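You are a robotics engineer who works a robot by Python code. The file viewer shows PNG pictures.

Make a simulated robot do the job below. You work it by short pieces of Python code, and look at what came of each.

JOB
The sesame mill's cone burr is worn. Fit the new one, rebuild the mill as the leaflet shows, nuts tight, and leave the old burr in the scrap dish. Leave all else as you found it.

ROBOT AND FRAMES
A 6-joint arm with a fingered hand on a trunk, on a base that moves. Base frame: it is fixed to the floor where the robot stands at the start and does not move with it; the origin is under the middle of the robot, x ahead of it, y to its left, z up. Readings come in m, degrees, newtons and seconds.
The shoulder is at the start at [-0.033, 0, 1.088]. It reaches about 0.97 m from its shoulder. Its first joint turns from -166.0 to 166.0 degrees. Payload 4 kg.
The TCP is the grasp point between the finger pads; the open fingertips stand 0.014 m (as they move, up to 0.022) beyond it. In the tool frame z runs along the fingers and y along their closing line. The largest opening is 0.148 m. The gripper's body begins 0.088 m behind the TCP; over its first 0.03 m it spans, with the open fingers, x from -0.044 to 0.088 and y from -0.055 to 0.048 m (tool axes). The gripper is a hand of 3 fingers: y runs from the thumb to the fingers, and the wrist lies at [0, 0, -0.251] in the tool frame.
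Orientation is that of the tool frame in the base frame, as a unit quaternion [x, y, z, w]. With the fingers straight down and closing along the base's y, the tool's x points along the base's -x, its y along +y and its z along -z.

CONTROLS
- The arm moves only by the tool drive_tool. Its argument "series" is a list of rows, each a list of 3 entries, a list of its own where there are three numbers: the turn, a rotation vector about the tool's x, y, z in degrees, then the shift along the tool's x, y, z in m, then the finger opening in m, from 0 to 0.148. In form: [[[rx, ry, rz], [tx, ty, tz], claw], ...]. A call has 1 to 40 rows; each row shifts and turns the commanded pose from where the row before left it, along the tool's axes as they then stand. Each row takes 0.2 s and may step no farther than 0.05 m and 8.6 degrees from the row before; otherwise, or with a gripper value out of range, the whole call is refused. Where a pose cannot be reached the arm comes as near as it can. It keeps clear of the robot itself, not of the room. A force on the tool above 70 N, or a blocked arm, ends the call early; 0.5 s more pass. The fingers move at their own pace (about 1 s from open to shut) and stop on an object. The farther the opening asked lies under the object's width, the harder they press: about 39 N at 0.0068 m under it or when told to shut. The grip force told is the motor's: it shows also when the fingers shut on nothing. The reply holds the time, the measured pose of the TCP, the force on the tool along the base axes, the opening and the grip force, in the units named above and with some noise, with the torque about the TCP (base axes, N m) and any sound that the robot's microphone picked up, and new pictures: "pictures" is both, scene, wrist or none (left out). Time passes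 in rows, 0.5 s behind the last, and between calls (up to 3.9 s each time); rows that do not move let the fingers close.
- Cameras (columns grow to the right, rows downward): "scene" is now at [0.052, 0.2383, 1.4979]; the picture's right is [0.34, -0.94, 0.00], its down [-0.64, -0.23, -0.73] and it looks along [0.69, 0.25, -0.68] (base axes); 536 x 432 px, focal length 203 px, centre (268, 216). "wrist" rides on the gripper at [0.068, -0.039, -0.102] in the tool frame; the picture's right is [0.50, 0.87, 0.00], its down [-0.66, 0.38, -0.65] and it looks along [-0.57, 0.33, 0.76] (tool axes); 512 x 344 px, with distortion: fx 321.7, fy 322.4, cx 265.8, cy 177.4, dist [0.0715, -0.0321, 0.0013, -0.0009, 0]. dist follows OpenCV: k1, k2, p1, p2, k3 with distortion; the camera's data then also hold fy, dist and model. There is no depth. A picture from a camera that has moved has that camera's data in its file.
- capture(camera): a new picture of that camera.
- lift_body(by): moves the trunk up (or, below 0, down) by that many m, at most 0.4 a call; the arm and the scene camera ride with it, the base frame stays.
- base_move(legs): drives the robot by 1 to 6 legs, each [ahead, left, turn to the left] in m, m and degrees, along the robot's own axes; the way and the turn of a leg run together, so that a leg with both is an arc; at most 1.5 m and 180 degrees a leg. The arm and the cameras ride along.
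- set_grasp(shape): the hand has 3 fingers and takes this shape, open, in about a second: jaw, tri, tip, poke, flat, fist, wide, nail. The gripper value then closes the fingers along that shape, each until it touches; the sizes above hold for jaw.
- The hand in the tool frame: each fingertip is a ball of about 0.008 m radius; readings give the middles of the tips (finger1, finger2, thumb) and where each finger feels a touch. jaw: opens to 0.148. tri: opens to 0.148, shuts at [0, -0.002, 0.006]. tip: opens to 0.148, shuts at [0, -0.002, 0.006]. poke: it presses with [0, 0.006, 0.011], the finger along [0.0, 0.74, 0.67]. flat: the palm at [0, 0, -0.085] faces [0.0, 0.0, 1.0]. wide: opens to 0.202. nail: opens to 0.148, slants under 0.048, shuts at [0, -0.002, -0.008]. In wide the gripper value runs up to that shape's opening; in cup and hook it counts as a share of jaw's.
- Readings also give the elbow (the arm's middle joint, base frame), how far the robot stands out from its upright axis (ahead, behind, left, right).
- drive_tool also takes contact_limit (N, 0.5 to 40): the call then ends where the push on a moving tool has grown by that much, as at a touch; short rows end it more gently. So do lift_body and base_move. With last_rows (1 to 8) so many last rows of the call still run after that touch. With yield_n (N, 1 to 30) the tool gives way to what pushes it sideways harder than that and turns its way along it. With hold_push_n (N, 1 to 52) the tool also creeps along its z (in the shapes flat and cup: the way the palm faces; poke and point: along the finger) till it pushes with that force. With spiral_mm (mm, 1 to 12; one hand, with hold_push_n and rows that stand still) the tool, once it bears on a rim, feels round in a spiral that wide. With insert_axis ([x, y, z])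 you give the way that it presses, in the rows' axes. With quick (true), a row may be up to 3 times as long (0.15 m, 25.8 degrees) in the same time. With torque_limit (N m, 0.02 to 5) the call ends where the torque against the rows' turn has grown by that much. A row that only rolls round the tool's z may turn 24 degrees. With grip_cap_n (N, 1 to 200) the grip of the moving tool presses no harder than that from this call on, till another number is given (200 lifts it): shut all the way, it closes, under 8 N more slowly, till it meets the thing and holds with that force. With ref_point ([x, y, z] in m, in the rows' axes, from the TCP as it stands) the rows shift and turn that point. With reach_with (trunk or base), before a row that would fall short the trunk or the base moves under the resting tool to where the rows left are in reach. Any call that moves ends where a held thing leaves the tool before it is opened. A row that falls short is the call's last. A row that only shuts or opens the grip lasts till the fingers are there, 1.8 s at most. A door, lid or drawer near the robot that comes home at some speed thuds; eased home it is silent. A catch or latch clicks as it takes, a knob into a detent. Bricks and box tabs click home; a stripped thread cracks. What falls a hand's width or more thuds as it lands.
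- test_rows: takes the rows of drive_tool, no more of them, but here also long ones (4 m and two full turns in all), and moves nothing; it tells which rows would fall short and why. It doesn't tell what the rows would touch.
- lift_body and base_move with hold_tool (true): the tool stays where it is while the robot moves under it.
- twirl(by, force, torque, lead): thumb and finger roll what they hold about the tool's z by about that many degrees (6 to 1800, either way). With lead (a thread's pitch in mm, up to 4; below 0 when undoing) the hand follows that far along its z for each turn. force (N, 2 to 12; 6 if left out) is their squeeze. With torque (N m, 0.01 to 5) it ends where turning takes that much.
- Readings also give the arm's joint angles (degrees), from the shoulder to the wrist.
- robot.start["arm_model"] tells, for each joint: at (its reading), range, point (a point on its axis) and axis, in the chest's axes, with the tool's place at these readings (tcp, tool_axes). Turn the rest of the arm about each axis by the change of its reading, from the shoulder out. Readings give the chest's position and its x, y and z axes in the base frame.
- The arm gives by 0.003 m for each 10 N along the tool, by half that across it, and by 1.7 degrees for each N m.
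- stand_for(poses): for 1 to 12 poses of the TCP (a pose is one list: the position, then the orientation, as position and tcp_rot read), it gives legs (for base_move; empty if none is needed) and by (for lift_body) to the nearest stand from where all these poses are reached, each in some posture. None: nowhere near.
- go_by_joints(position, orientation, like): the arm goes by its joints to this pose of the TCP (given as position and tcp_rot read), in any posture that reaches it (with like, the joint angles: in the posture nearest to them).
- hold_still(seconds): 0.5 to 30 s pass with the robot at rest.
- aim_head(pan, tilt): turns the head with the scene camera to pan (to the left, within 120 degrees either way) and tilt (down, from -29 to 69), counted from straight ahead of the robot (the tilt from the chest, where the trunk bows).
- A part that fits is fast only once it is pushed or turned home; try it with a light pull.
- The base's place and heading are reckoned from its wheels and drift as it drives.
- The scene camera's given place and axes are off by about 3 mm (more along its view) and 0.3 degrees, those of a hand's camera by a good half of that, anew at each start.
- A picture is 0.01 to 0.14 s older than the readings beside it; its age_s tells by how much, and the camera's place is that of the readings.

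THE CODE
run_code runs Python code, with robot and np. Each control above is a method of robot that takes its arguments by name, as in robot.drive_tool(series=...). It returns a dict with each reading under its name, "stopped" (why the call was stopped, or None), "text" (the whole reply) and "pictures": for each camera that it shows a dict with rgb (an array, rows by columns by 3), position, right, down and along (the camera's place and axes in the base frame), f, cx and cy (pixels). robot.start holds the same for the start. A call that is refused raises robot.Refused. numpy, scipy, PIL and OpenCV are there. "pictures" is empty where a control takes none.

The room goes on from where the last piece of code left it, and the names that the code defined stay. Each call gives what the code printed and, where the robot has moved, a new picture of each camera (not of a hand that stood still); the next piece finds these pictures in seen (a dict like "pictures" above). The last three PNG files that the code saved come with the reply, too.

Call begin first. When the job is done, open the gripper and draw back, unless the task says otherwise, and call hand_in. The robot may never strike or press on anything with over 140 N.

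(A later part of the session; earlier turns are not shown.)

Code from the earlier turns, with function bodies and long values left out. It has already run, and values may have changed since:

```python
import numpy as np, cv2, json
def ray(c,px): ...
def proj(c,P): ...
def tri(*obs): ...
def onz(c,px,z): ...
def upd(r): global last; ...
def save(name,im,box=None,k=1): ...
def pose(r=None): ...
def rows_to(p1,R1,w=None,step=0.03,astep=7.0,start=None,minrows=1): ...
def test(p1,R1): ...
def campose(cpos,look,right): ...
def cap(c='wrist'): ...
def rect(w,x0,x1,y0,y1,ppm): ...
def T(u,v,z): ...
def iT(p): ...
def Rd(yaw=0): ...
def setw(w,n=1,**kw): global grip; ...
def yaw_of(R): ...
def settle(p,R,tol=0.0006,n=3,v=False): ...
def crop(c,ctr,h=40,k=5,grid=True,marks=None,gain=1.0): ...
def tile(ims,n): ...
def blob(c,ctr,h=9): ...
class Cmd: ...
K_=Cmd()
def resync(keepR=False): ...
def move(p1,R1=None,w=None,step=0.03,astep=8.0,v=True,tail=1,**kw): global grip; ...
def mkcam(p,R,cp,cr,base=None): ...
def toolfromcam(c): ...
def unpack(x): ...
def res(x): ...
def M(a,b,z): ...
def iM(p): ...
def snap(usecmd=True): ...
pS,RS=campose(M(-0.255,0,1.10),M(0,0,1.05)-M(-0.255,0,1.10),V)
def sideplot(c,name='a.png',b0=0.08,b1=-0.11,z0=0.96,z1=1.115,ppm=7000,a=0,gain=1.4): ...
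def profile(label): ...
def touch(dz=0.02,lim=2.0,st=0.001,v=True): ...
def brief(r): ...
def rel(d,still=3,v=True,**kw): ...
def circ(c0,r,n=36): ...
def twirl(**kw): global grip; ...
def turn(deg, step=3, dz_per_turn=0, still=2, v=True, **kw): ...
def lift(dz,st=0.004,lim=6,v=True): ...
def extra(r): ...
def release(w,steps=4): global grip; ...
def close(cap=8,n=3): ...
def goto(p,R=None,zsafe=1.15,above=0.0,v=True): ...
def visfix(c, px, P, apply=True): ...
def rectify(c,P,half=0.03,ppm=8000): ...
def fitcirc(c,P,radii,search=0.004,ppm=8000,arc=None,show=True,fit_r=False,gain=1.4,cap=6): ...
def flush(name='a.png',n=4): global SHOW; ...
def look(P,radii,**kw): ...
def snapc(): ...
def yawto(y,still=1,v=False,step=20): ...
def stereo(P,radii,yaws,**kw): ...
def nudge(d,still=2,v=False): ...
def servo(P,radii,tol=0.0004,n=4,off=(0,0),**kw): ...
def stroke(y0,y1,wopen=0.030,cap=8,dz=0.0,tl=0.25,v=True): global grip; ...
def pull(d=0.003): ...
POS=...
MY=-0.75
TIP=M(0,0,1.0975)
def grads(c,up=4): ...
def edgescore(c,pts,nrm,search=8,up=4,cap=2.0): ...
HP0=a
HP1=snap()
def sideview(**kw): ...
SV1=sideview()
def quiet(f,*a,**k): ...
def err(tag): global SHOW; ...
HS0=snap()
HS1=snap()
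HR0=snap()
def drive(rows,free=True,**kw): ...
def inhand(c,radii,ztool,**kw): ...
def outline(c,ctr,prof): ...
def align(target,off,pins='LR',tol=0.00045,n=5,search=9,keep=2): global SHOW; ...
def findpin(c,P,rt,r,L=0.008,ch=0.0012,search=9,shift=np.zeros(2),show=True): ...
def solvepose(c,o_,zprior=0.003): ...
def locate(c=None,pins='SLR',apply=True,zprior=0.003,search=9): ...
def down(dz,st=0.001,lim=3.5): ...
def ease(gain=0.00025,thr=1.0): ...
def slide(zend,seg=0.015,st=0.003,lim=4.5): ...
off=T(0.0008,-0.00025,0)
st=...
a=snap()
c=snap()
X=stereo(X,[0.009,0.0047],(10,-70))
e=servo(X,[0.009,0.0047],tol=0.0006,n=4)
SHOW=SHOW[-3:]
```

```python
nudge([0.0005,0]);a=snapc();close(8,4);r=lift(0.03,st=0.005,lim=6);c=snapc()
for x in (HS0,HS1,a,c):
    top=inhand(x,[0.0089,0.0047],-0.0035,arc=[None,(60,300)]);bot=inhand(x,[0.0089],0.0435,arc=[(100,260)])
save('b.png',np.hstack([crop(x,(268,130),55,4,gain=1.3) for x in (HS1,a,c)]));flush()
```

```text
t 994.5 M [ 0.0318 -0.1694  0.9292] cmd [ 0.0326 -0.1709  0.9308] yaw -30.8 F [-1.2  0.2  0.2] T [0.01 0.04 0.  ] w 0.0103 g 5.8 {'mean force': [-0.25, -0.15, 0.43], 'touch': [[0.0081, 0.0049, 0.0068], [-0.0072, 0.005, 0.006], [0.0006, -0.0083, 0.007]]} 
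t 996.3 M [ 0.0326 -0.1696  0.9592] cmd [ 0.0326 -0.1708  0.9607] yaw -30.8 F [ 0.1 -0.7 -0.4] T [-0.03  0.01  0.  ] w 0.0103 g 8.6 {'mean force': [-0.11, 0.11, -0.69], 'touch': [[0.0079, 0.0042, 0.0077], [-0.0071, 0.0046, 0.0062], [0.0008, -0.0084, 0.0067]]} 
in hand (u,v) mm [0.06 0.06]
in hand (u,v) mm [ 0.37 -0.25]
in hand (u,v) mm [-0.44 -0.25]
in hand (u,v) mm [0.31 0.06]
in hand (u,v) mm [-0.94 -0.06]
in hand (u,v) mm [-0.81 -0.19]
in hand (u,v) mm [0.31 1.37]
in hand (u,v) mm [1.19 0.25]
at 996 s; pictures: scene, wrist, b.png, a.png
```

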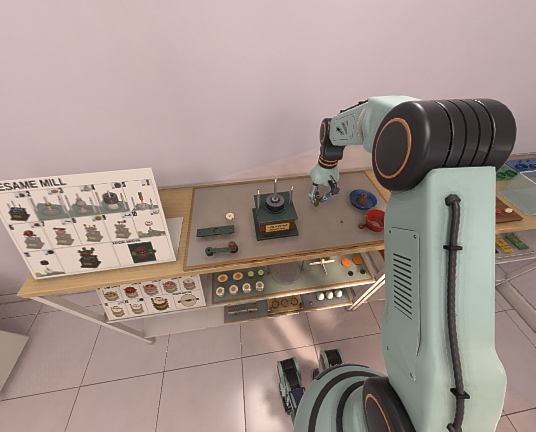

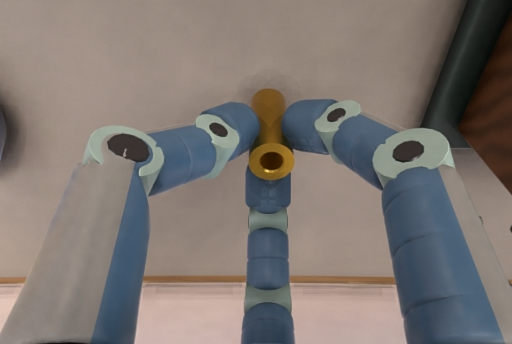

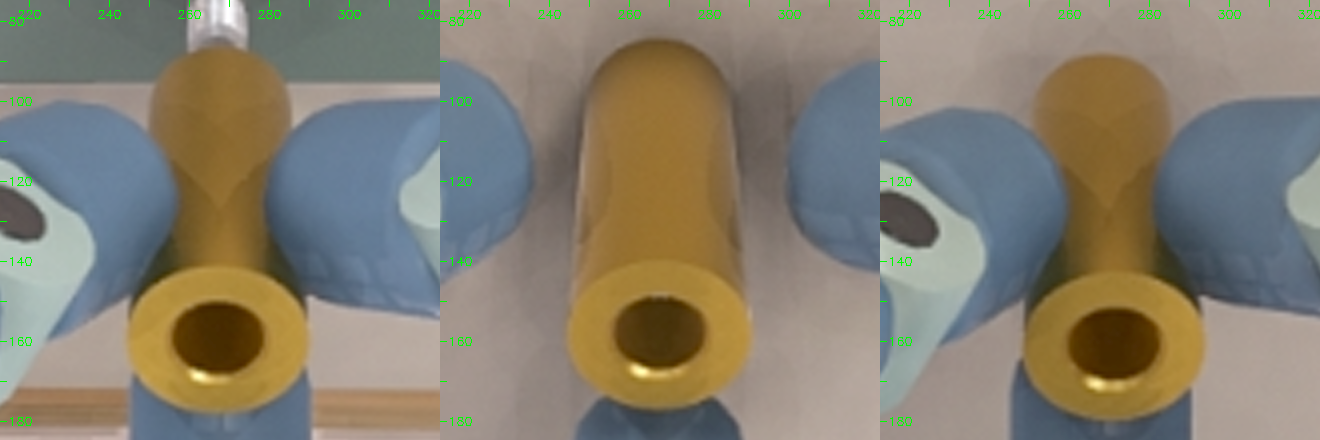

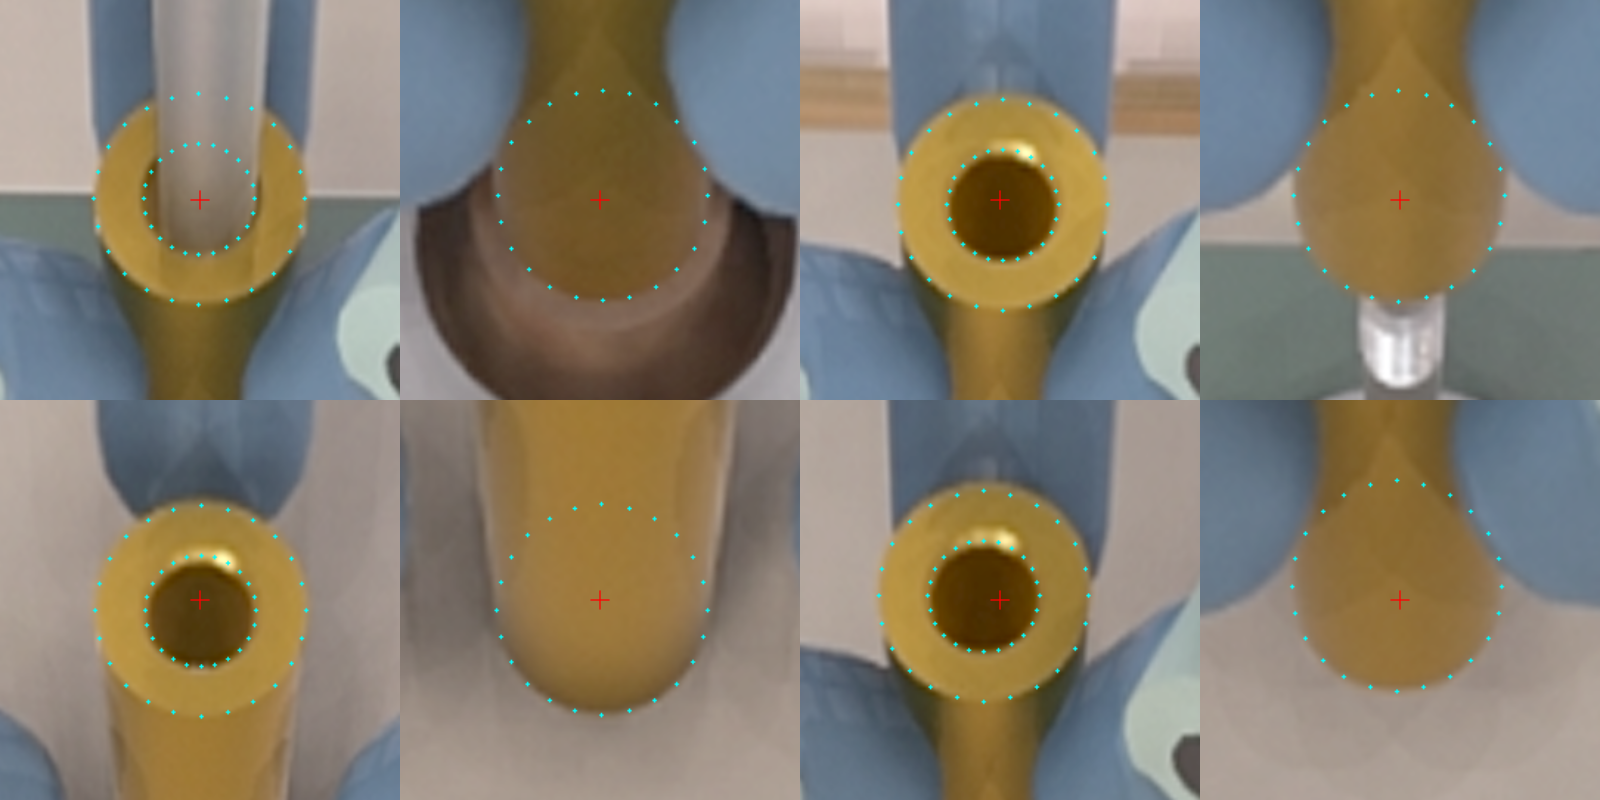

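```python
off=T(0.0010,0.0003,0)
move([*K_.p[:2],1.17],v=False);move(M(0,0,1.17)-off,v=False,tail=2);move(M(0,0,1.147)-off,step=0.005,tail=2,v=False)
c=snapc();bot=inhand(c,[0.0089],0.0435,arc=[(100,260)]);off=np.array([*bot[:2],0])-T(0.0002,0,0)
e=align(TIP,off);c=snapc();SHOW.append(crop(c,(268,90),40,5));flush()
if np.linalg.norm(e)<0.0008:
    st=down(K_.p[2]-1.131)
```

```text
in hand (u,v) mm [1.69 0.88]
 hand at [-0.0023  0.0005  1.1483] off mm [-1.2  0.8  1.3] yaw -0.07 [('R', 1.5), ('L', 0.8)] res 0.0 
  part off the pin mm [-0.76  1.44]
 hand at [-0.0005 -0.0009  1.1487] off mm [-0.1  0.5  1.8] yaw -0.13 [('L', 0.8), ('R', 1.6)] res 0.0 
  part off the pin mm [ 0.97 -0.03]
 hand at [-0.0002 -0.0009  1.1482] off mm [0.9 0.5 1.2] yaw -0.20 [('R', 1.5), ('L', 0.8)] res 0.1 
  part off the pin mm [1.23 0.02]
 hand at [-0.002  -0.0016  1.1476] off mm [ 0.1 -0.2  0.6] yaw -0.07 [('R', 1.5), ('L', 0.8)] res 0.0 
  part off the pin mm [-0.56 -0.73]
 hand at [-0.0017 -0.0006  1.1468] off mm [ 0.1  0.3 -0.2] yaw -0.13 [('R', 1.6), ('L', 0.8)] res 0.0 
  part off the pin mm [-0.18  0.32]
t 1008.7 M [-0.002  -0.0005  1.1322] cmd [-0.0017 -0.0006  1.1308] yaw -30.7 F [ 0.9  0.3 -1.8] T [ 0.02 -0.03 -0.01] w 0.0094 g 8.0 {'mean force': [0.03, -0.24, -0.46], 'touch': [[0.0086, 0.0051, 0.0066], [-0.006, 0.0066, 0.0064], [0.0007, -0.0075, 0.0066]]}
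at 1009 s; pictures: scene, wrist, a.png
```

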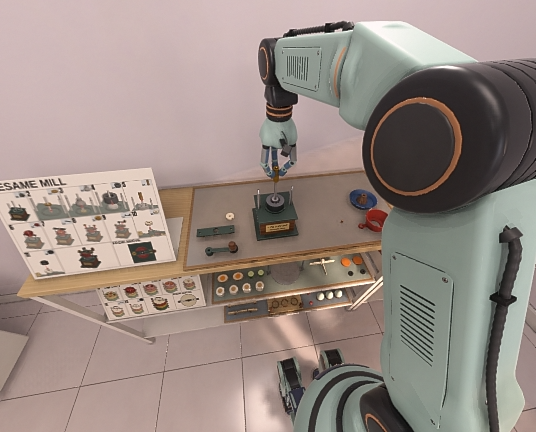

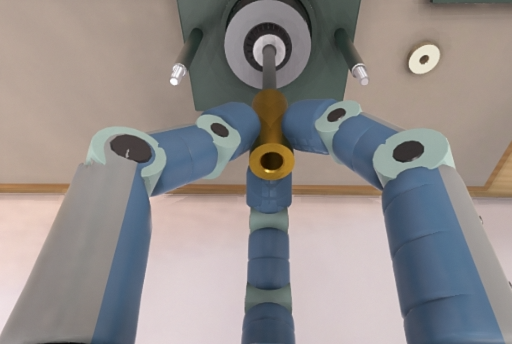

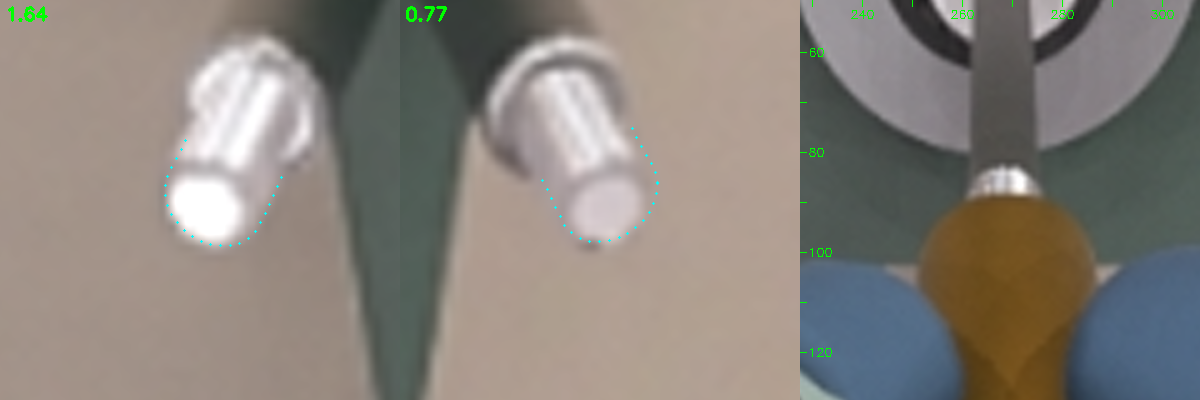

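```python
st=slide(1.060)
if not st: ease();st=down(0.011,lim=4)
c=snapc();save('a.png',np.hstack([crop(HS0,(268,130),80,4,gain=1.3),crop(c,(268,130),80,4,gain=1.3)]))
```

```text
t 1010.6 M [-0.0019 -0.0011  1.1167] cmd [-0.0017 -0.0006  1.1159] yaw -30.7 F [ 0.5  0.  -0.2] T [-0.01 -0.04 -0.03] w 0.0093 g 7.8 {'mean force': [1.55, 0.01, -0.12], 'touch': [[0.0083, 0.0054, 0.0066], [-0.0068, 0.0052, 0.0064], [0.0011, -0.0073, 0.008]]} 
t 1013.3 M [-0.0006 -0.0013  1.1007] cmd [-0.0013 -0.0007  1.1009] yaw -30.7 F [-0.1  0.3 -0.8] T [ 0.   -0.02  0.01] w 0.0093 g 8.3 {'mean force': [0.01, 0.1, -0.4], 'touch': [[0.0083, 0.0046, 0.0068], [-0.0072, 0.006, 0.0057], [0.0016, -0.0067, 0.0067]]} 
t 1015.6 M [-0.0024 -0.001   1.0848] cmd [-0.0013 -0.0008  1.0858] yaw -30.7 F [ 1.3 -2.7 -0.8] T [ 0.05  0.04 -0.03] w 0.0093 g 7.4 {'mean force': [1.84, -1.3, 0.0], 'touch': [[0.0084, 0.0051, 0.0072], [-0.0075, 0.0055, 0.0054], [0.0017, -0.0071, 0.007]]} 
t 1018.8 M [-0.0012 -0.0011  1.0701] cmd [-0.001  -0.0012  1.0708] yaw -30.7 F [-0.   0.3 -0.9] T [-0.   -0.01 -0.02] w 0.01 g 7.8 {'mean force': [-0.25, 0.24, -0.75], 'touch': [[0.0084, 0.0045, 0.0068], [-0.0069, 0.0078, 0.0067], [0.0006, -0.0067, 0.0062]]} 
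t 1021.1 M [-0.0013 -0.0014  1.0592] cmd [-0.001  -0.0012  1.06  ] yaw -30.7 F [-0.1  1.  -1.3] T [-0.   -0.01  0.01] w 0.0097 g 7.5 {'mean force': [0.26, 0.1, -0.85], 'touch': [[0.0073, 0.0058, 0.0071], [-0.0071, 0.007, 0.0061], [0.001, -0.0065, 0.0057]]} 
t 1024.2 M [-0.0013 -0.0013  1.0544] cmd [-0.001  -0.0012  1.0545] yaw -30.7 F [0.6 1.1 0.9] T [ 0.03  0.01 -0.03] w 0.0095 g 8.1 {'mean force': [0.12, 0.15, 1.47], 'touch': [[0.0077, 0.0048, 0.0051], [-0.0073, 0.0071, 0.0059], [0.0014, -0.0078, 0.0063]]} 
   STOPPED: stopped in row 10: the force on the tool changed by as much as was ask {}
at 1024 s; pictures: scene, wrist, a.png
```

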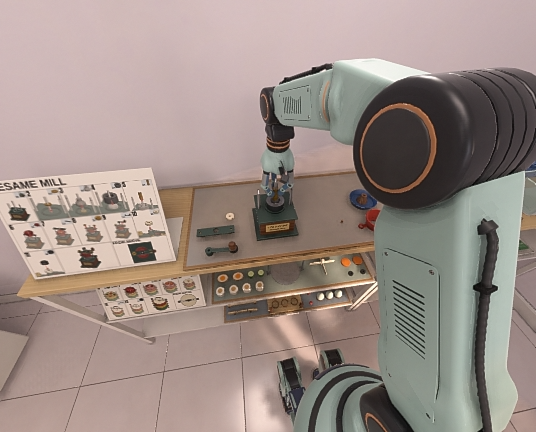

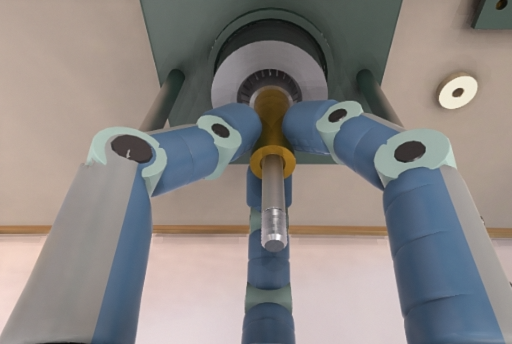

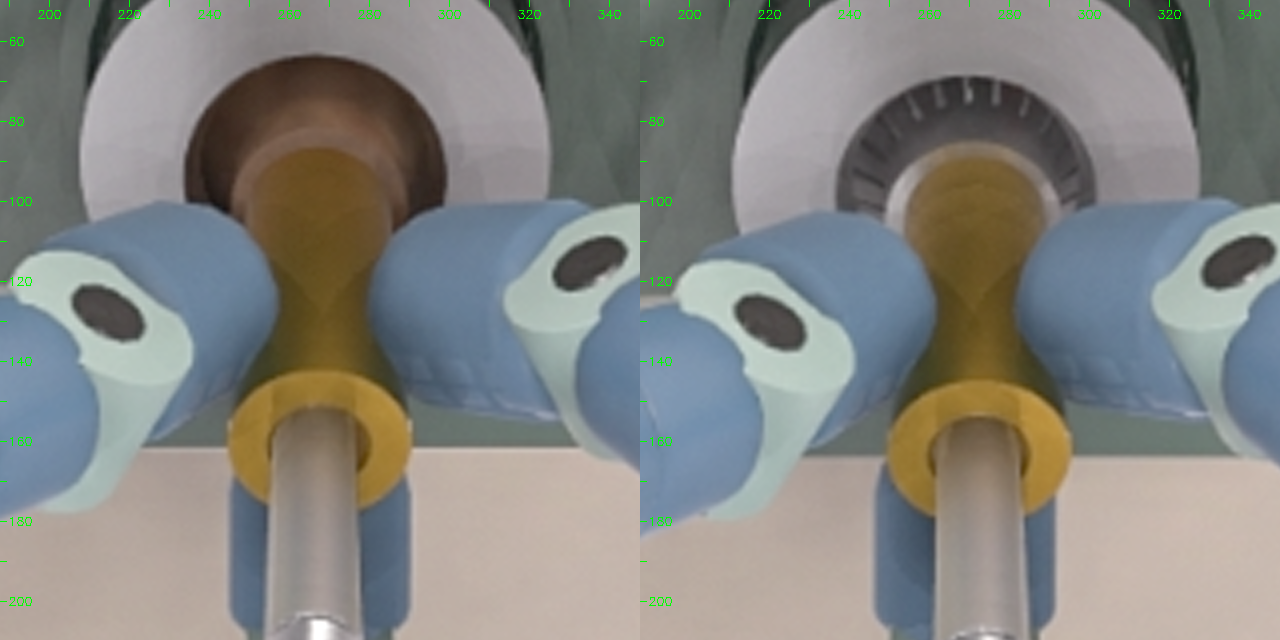

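```python
release(0.032);lift(0.07,st=0.01);move([*K_.p[:2],1.16],v=False)
move(T(0.50,0.22,1.17),Rd(-30),w=0.148,v=False)
move(pS,RS,tail=2,v=False);SV2=snap()
kw=dict(name=None,b0=0.065,b1=-0.065,ppm=5500)
save('a.png',np.hstack([sideplot(SV1,**kw),sideplot(SV2,**kw)]))
```

```text
t 1026.4 M [-0.0013 -0.0014  1.0541] cmd [-0.001  -0.0012  1.0545] yaw -30.7 F [-1.  -0.1 -0.7] T [0.   0.   0.01] w 0.0294 g 0.0 {'mean force': [0.25, 0.15, 0.23]} 
t 1029.8 M [-0.0006 -0.0012  1.1212] cmd [-0.001  -0.0012  1.1241] yaw -30.7 F [0.1 0.1 0.1] T [-0.01  0.01  0.  ] w 0.0294 g 0.1 {'mean force': [-0.43, -0.23, 0.04]}
at 1034 s; pictures: scene, wrist, a.png
```

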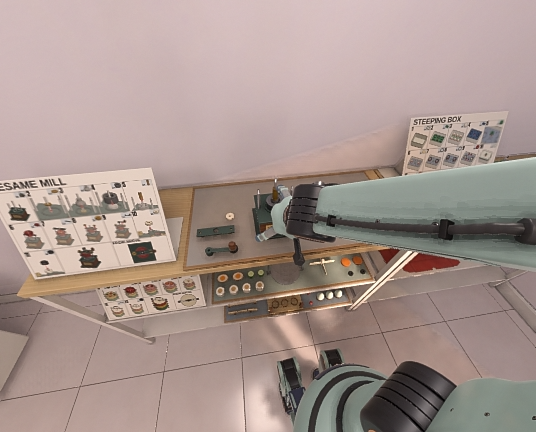

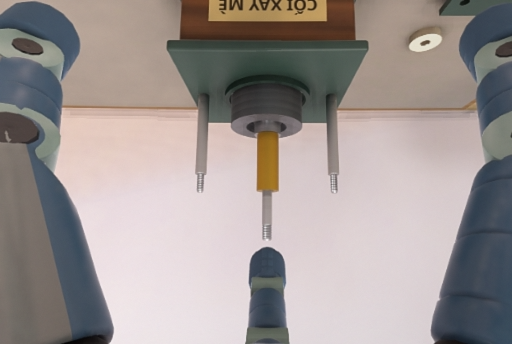

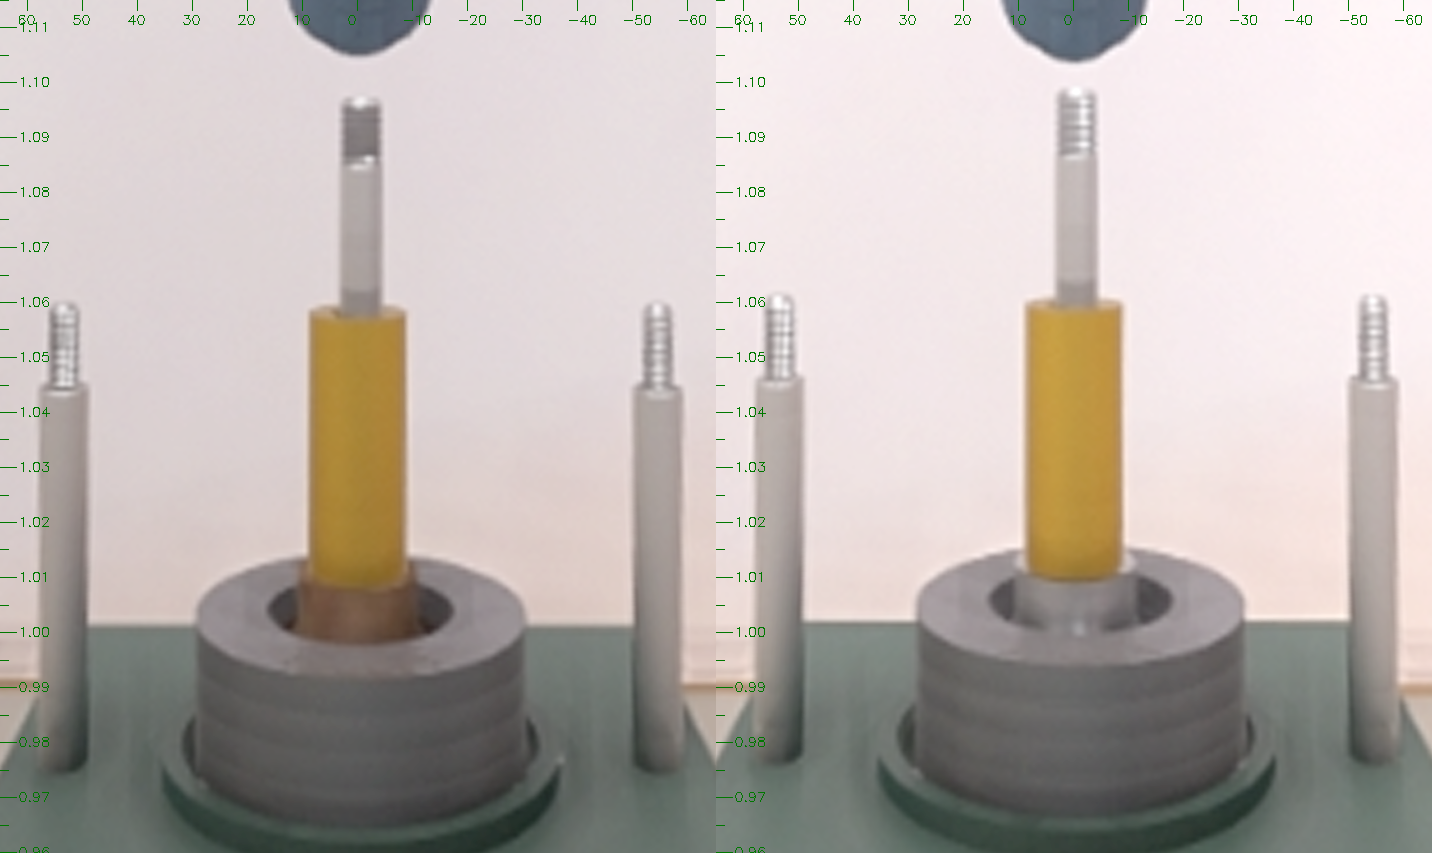

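```python
move(T(0.50,0.20,1.17),Rd(-30),w=0.10,v=False)
goto(POS['hopper']+[0,0,0.04],Rd(-30+MY),zsafe=1.12)
HR=[0.0441,0.0411]
X=stereo(POS['hopper'],HR,(0,-60),ppm=5000,arc=[(-100,100),None]);yawto(-30+MY);XH=X.copy()
c=snapc()
X=fitcirc(c,XH,HR,ppm=5000,arc=[(-100,100),None])
E=[fitcirc(c,X+T(0,sg*0.054,-0.033),[0.0057,0.0102],fit_r=True) for sg in(1,-1)]
print(iT(X),iT(E[0]),iT(E[1]),iT((E[0]+E[1])/2-X));d=iT(E[0]-E[1]);print('ear line',np.degrees(np.arctan2(-d[0],d[1])),np.linalg.norm(d))
flush(n=5)
```

```text
t 1040.3 M [-0.069  -0.3665  0.9606] cmd [-0.0695 -0.3681  0.964 ] yaw -30.4 F [1.2 0.  0.4] T [ 0.03  0.02 -0.02] w 0.0989 g 0.0 {'mean force': [0.17, 0.0, -0.69]} 
seen at [-0.0708 -0.3693  0.927 ] res [0.0007, 0.0007] rel. to tool [-0.0013 -0.0011 -0.037 ]
radius 0.0068 score 2.38
radius 0.0069 score 2.34
[ 0.5751 -0.1308  0.927 ] [ 0.5752 -0.0762  0.894 ] [ 0.5738 -0.1856  0.894 ] [-0.0006 -0.0001 -0.033 ]
ear line -0.7525569083530184 0.1094469406264972
at 1043 s; pictures: scene, wrist, a.png
```

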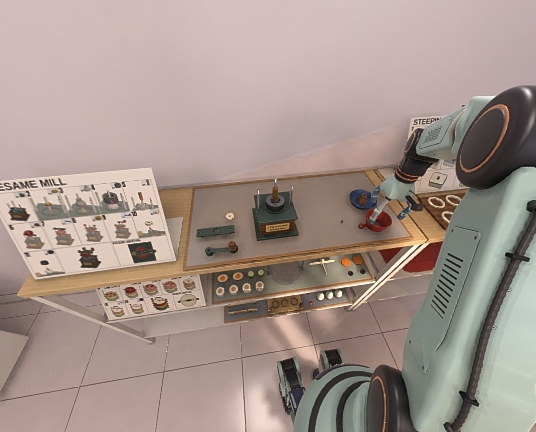

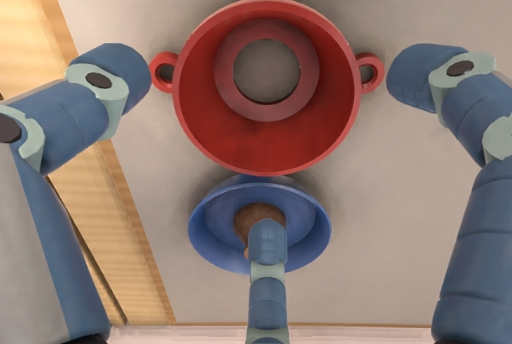

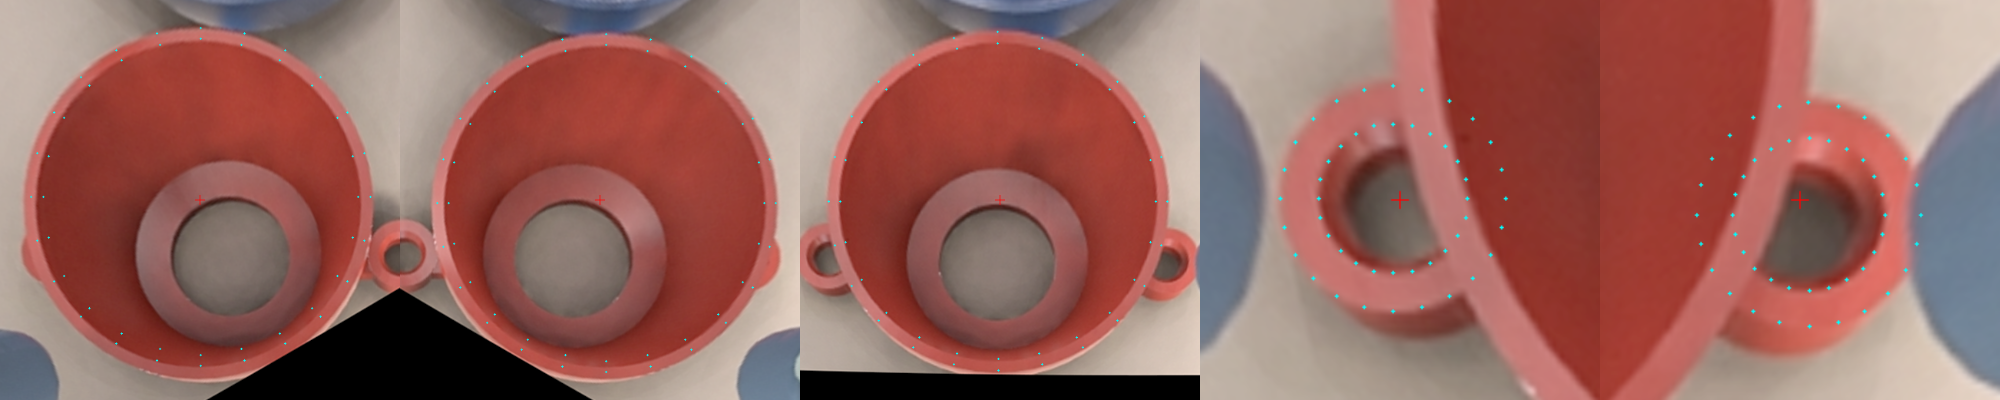

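```python
move(XH+[0,0,-0.001],step=0.005,tail=2,contact_limit=4)
e=servo(XH,HR,tol=0.0007,n=4,ppm=5000,arc=[(-100,100),None]);SHOW=[]
a=snapc();close(10,4);r=lift(0.03,st=0.004,lim=6);c=snapc()
for x in (HP0,HP1,a,c):
    d1=inhand(x,HR,-0.001,ppm=5000,arc=[(-100,100),None]);d2=inhand(x,[0.0185],0.035,ppm=5000,fit_r=True)
flush();save('b.png',np.vstack([np.hstack([x['rgb'][20:240,110:420] for x in (HP1,a,c)])]),k=1.8)
```

```text
t 1045.1 M [-0.0705 -0.368   0.9242] cmd [-0.0708 -0.3692  0.9259] yaw -30.7 F [ 0.  -0.2  0. ] T [-0.01  0.   -0.01] w 0.0989 g 0.0 {'mean force': [0.32, 0.05, -0.81]} 
 offset mm [-0.92  0.01]
 offset mm [-1.4  0.1]
 offset mm [ 0.4 -0.2]
t 1048.5 M [-0.0723 -0.3689  0.9252] cmd [-0.0727 -0.3691  0.9259] yaw -30.7 F [ 0.8  0.5 -0.5] T [-0.01  0.01 -0.02] w 0.0772 g 10.2 {'mean force': [0.03, -0.02, 0.05], 'touch': [[0.035, 0.0212, 0.0036], [-0.036, 0.0206, 0.0045], [-0.0014, -0.0426, -0.0021]]} 
t 1050.7 M [-0.0717 -0.3693  0.9541] cmd [-0.0727 -0.3692  0.9558] yaw -30.7 F [-0.1  0.3 -1.2] T [-0.02  0.03  0.04] w 0.0772 g 10.1 {'mean force': [-0.1, 0.26, -0.91], 'touch': [[0.0345, 0.0214, 0.0042], [-0.0371, 0.0214, 0.004], [-0.0013, -0.0437, -0.0028]]} 
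in hand (u,v) mm [-0.4 -1.4]
radius 0.0175 score 1.54
in hand (u,v) mm [-0.7  0.4]
in hand (u,v) mm [ 0.5 -0.8]
radius 0.0181 score 1.95
in hand (u,v) mm [-0.9 -0.7]
in hand (u,v) mm [ 0.5 -0.2]
radius 0.0188 score 1.8
in hand (u,v) mm [ 0.5 -0.2]
in hand (u,v) mm [ 1.9 -0.2]
radius 0.0191 score 1.73
in hand (u,v) mm [ 1.6 -0.2]
at 1051 s; pictures: scene, wrist, a.png, b.png
```

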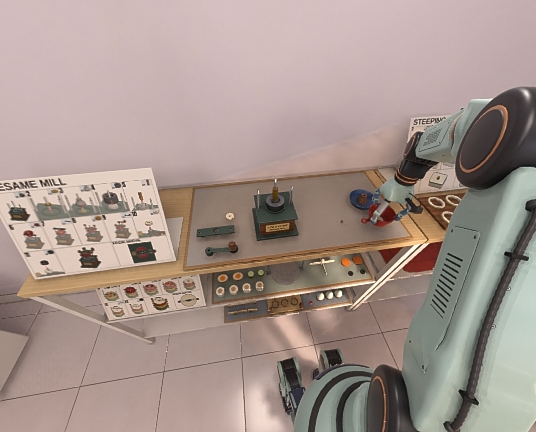

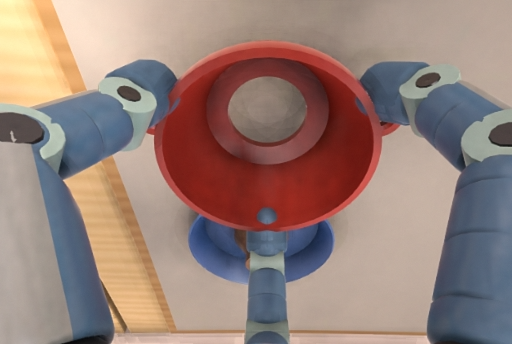

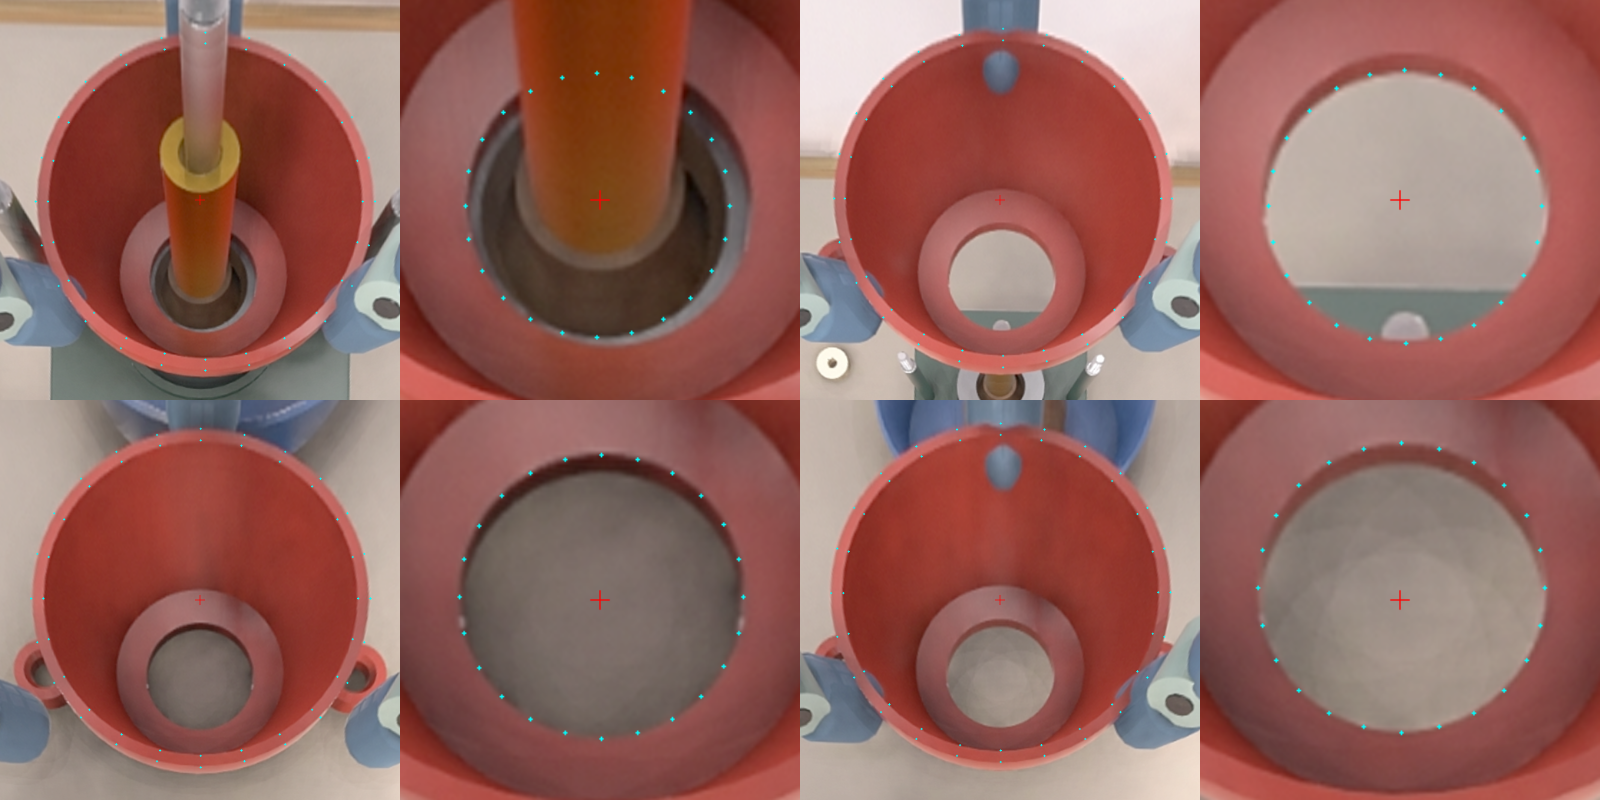

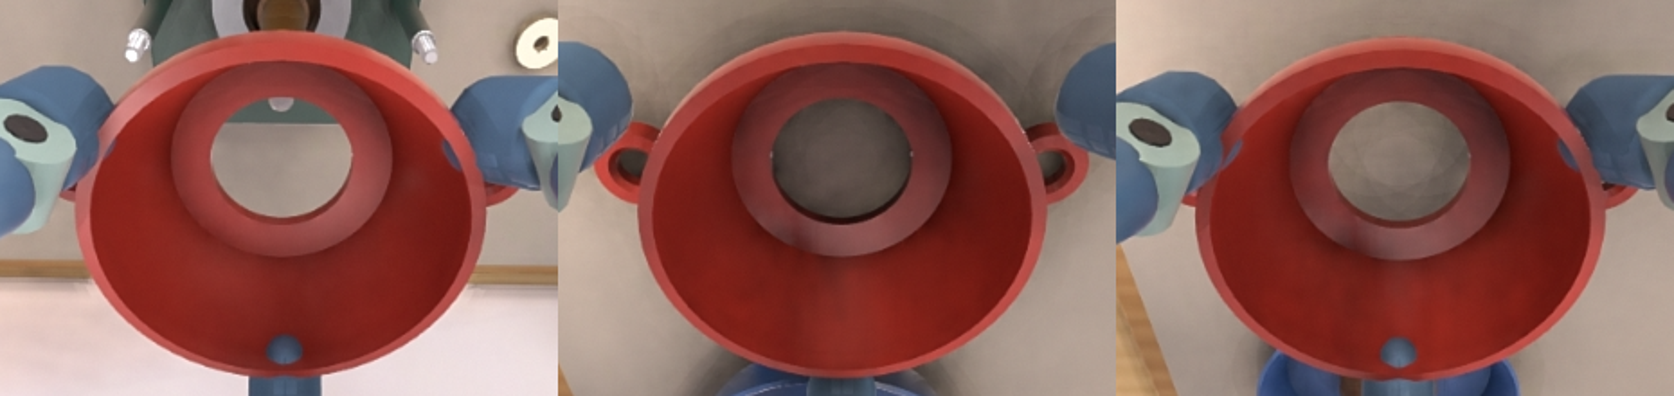

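```python
off=T(0.0013,-0.0002,0)
move([*K_.p[:2],1.10],v=False);move(T(0.58,0.0,1.18),v=False);move(M(0,0,1.18)-off,tail=2,v=False);move(M(0,0,1.168)-off,step=0.004,tail=2,v=False)
align(TIP,off,tol=0.001,n=3);S_=SHOW
move([*K_.p[:2],1.106],step=0.005,tail=2,contact_limit=4)
c=snapc();x=locate(c,pins='S',apply=False)
Xs=fitcirc(c,M(0,0,1.058),[0.0089],arc=[(100,260)]);print('sleeve top',iM(Xs));flush()
```

```text
hand at [-0.0002  0.0021  1.1703] off mm [1.  1.9 2.4] yaw -0.81 [('R', 1.6), ('L', 0.8)] res 0.3 
  part off the pin mm [1.11 1.95]
 hand at [-0.0019  0.0001  1.1679] off mm [0.2 1.4 0. ] yaw -0.07 [('R', 1.6), ('L', 0.7)] res 0.0 
  part off the pin mm [-0.59 -0.08]
t 1061.2 M [-0.0028 -0.0001  1.1032] cmd [-0.0019  0.0001  1.1058] yaw -30.7 F [-0.4 -0.3 -2.1] T [ 0.04 -0.02  0.03] w 0.0765 g 10.1 {'mean force': [-0.22, 0.05, -1.66], 'touch': [[0.0354, 0.0216, 0.0044], [-0.0361, 0.0216, 0.004], [-0.0006, -0.0416, -0.0025]]} 
 hand at [-0.0039 -0.0011  1.1057] off mm [-2.  -1.2 -0.1] yaw -0.00 [('S', 1.3)] res 0.0 
sleeve top [0.0014 0.0011 1.058 ]
at 1061 s; pictures: scene, wrist, a.png
```

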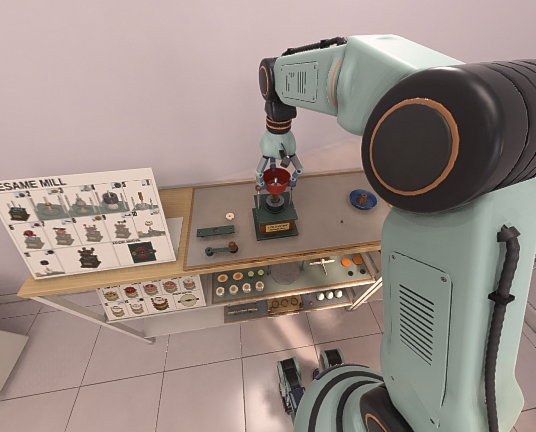

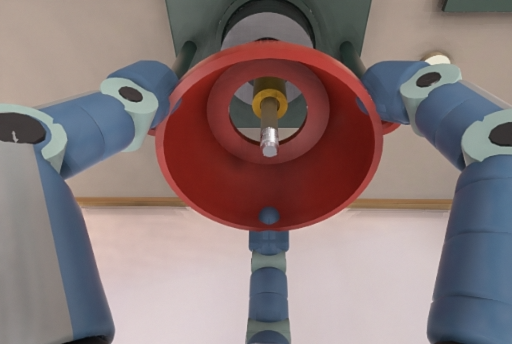

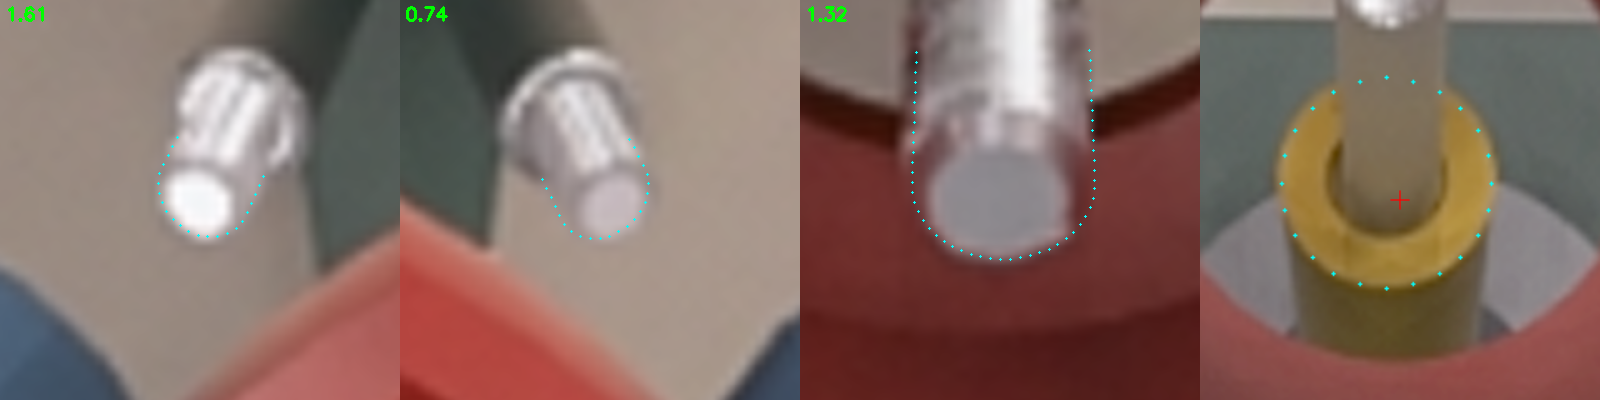

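```python
nudge([0.0011,0.0009]);K_.p=K_.p+T(-0.0009,-0.001,-0.001)
locate(pins='S',apply=False);SHOW=[]
st=down(0.012,st=0.0015)
if not st: ease();st=down(0.018,st=0.0015,lim=4)
locate(pins='S',apply=False);SHOW=[]
```

```text
hand at [-0.0013  0.0006  1.1049] off mm [0.5 0.6 0. ] yaw 0.00 [('S', 1.1)] res 0.0 
t 1064.5 M [-0.0003 -0.0015  1.0921] cmd [-0.0017 -0.      1.0928] yaw -30.7 F [-0.3  0.3 -1.6] T [-0.01  0.   -0.01] w 0.0767 g 10.0 {'mean force': [0.08, -0.18, -1.19], 'touch': [[0.0355, 0.0217, 0.0041], [-0.0362, 0.0221, 0.0051], [-0.0011, -0.0417, -0.0018]]} 
t 1067.9 M [-0.0007 -0.0004  1.0741] cmd [-0.0017 -0.      1.0748] yaw -30.7 F [-0.7 -0.7 -2.8] T [0.   0.01 0.01] w 0.0767 g 10.0 {'mean force': [-0.14, 0.18, -1.22], 'touch': [[0.035, 0.0216, 0.004], [-0.0353, 0.0211, 0.0036], [-0.0008, -0.0415, -0.0025]]} 
 hand at [-0.0013 -0.0004  1.0749] off mm [ 0.4 -0.4  0. ] yaw -0.00 [('S', 2.4)] res 0.0
at 1068 s; pictures: scene, wrist
```

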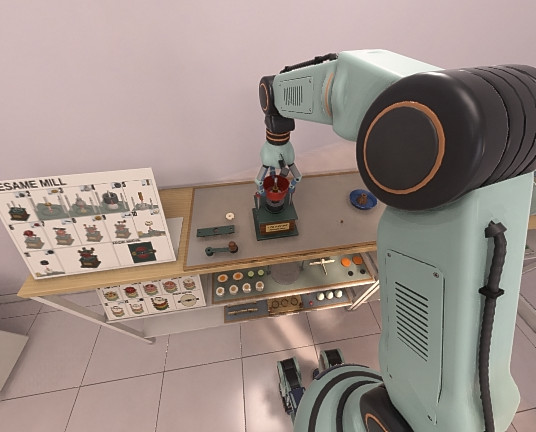

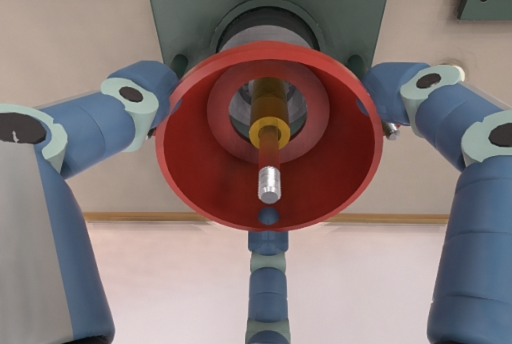

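```python
st=slide(1.050)
if not st: ease();st=down(0.011,lim=4)
a=snap();x=locate(apply=False);SHOW=[]
if st and K_.p[2]<1.047:
    release(0.10);lift(0.04,st=0.008)
b=snap();save('a.png',np.hstack([HP0['rgb'],a['rgb'],b['rgb']]))
```

```text
t 1070.0 M [-0.0016 -0.0008  1.0588] cmd [-0.0017 -0.0001  1.0598] yaw -30.7 F [-0.5  0.1 -1.7] T [-0.01 -0.01  0.01] w 0.0767 g 9.5 {'mean force': [-0.27, 0.16, -1.0], 'touch': [[0.0351, 0.0217, 0.0045], [-0.0358, 0.0216, 0.0034], [-0.0008, -0.0422, -0.0024]]} 
t 1072.0 M [-0.0015  0.0017  1.0517] cmd [-0.0017  0.      1.0501] yaw -30.7 F [-0.1 -0.1 -1.2] T [-0.01 -0.02  0.01] w 0.0767 g 9.5 {'mean force': [-0.23, -0.02, -1.36], 'touch': [[0.0356, 0.0216, 0.0042], [-0.0365, 0.0213, 0.0041], [-0.0011, -0.0421, -0.0022]]} 
t 1075.3 M [-0.0013  0.0006  1.0405] cmd [-0.0017  0.      1.0406] yaw -30.7 F [-0.2  0.1  0. ] T [0.04 0.02 0.03] w 0.0763 g 9.2 {'mean force': [-0.01, 0.03, -0.14], 'touch': [[0.0337, 0.0227, 0.0041], [-0.0364, 0.0222, 0.0045], [-0.0014, -0.042, -0.003]]} 
   STOPPED: stopped in row 11: the force on the tool changed by as much as was ask {}
 hand at [-0.0014 -0.0005  1.0419] off mm [ 0.3 -0.5  1.3] yaw 0.10 [('S', 1.4), ('L', 0.7), ('R', 0.9)] res 0.3 
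t 1077.3 M [-0.0013  0.0006  1.0406] cmd [-0.0017  0.      1.0406] yaw -30.7 F [ 1.   0.2 -0.1] T [-0.02 -0.    0.01] w 0.0988 g 0.0 {'mean force': [-0.14, -0.24, -0.16]} 
t 1079.5 M [-0.0007  0.0001  1.0819] cmd [-0.0016  0.0001  1.0807] yaw -30.7 F [-0.2  0.8 -0.8] T [-0.   -0.01 -0.04] w 0.0988 g 0.1 {'mean force': [-0.2, 0.39, 0.68]}
at 1080 s; pictures: scene, wrist, a.png
```

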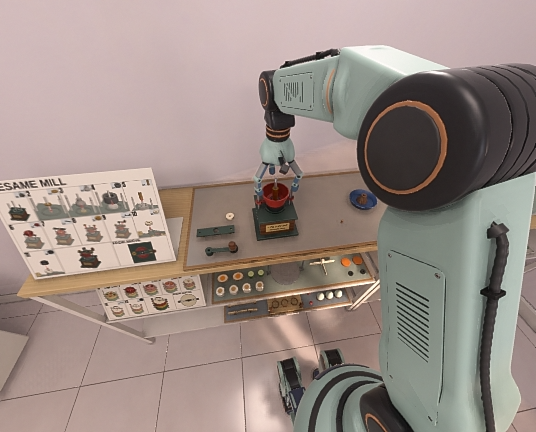

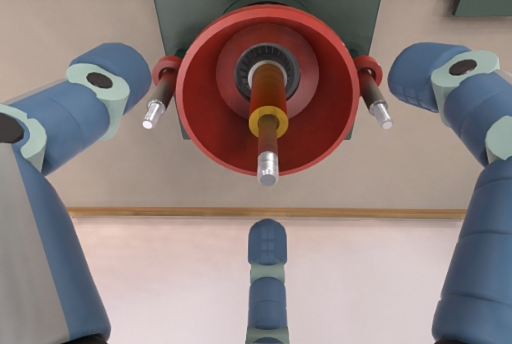

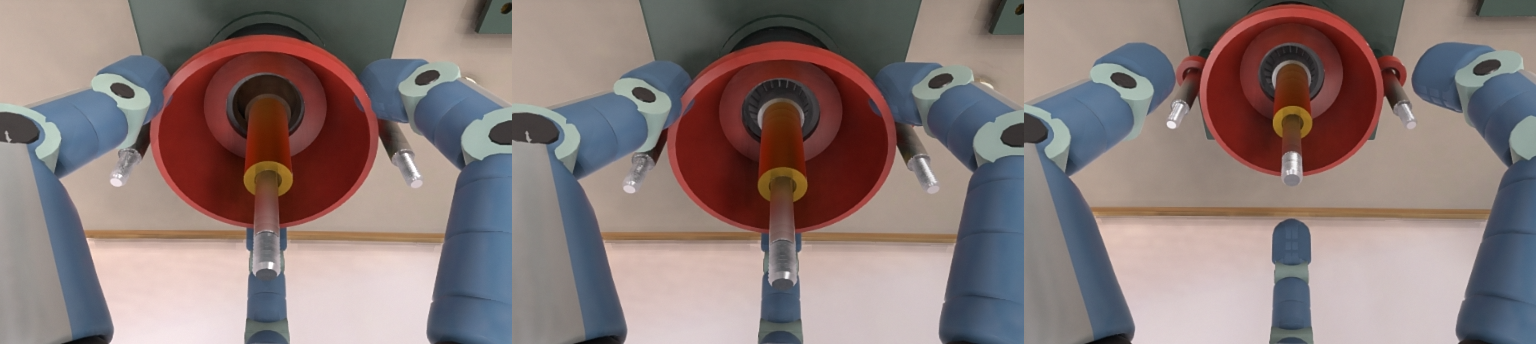

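```python
move([*K_.p[:2],1.15],v=False);setw(0.058,1)
goto(T(0.6425,0.4512,0.935),Rd(-90.3),zsafe=1.15)
BC=stereo(T(0.635,0.4512,0.905),[0.0099],(-60,-115),search=0.005);yawto(-90.3)
move(np.array([*(BC+T(0.008,0.012,0))[:2],0.925]),tail=2)
def bridgepose(c,C,search=0.004):
    X=fitcirc(c,C,[0.0099],search=search)
    H=[fitcirc(c,X+T(0,sg*0.0541,0),[0.0037],search=search) for sg in(1,-1)]
    d=iT(H[0]-H[1]);y=np.degrees(np.arctan2(-d[0],d[1]))
    print('centre',iT(X),'mid of holes - centre',iT((H[0]+H[1])/2-X),'yaw %.2f'%y,'span',round(np.linalg.norm(d),4));return X,H,y
X,H,y=bridgepose(snapc(),BC);flush(n=5)
```

```text
t 1086.2 M [-0.0124  0.2144  0.9342] cmd [-0.0114  0.2141  0.9349] yaw -90.3 F [-0.1  0.1 -0.9] T [-0.02 -0.04 -0.01] w 0.0567 g 0.1 {'mean force': [0.08, 0.35, -0.5]} 
seen at [-0.0192  0.2148  0.9053] res [0.0003, 0.0003] rel. to tool [-0.0078  0.0008 -0.0296]
t 1089.7 M [-0.0106  0.2256  0.9256] cmd [-0.0113  0.2268  0.9251] yaw -90.3 F [-0.8  0.1 -0.3] T [-0.04  0.   -0.01] w 0.0567 g 0.1 {'mean force': [-0.01, 0.52, 0.34]} 
centre [0.634  0.4523 0.9053] mid of holes - centre [-0.0001  0.0002  0.    ] yaw -1.47 span 0.1075
at 1090 s; pictures: scene, wrist, a.png
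```

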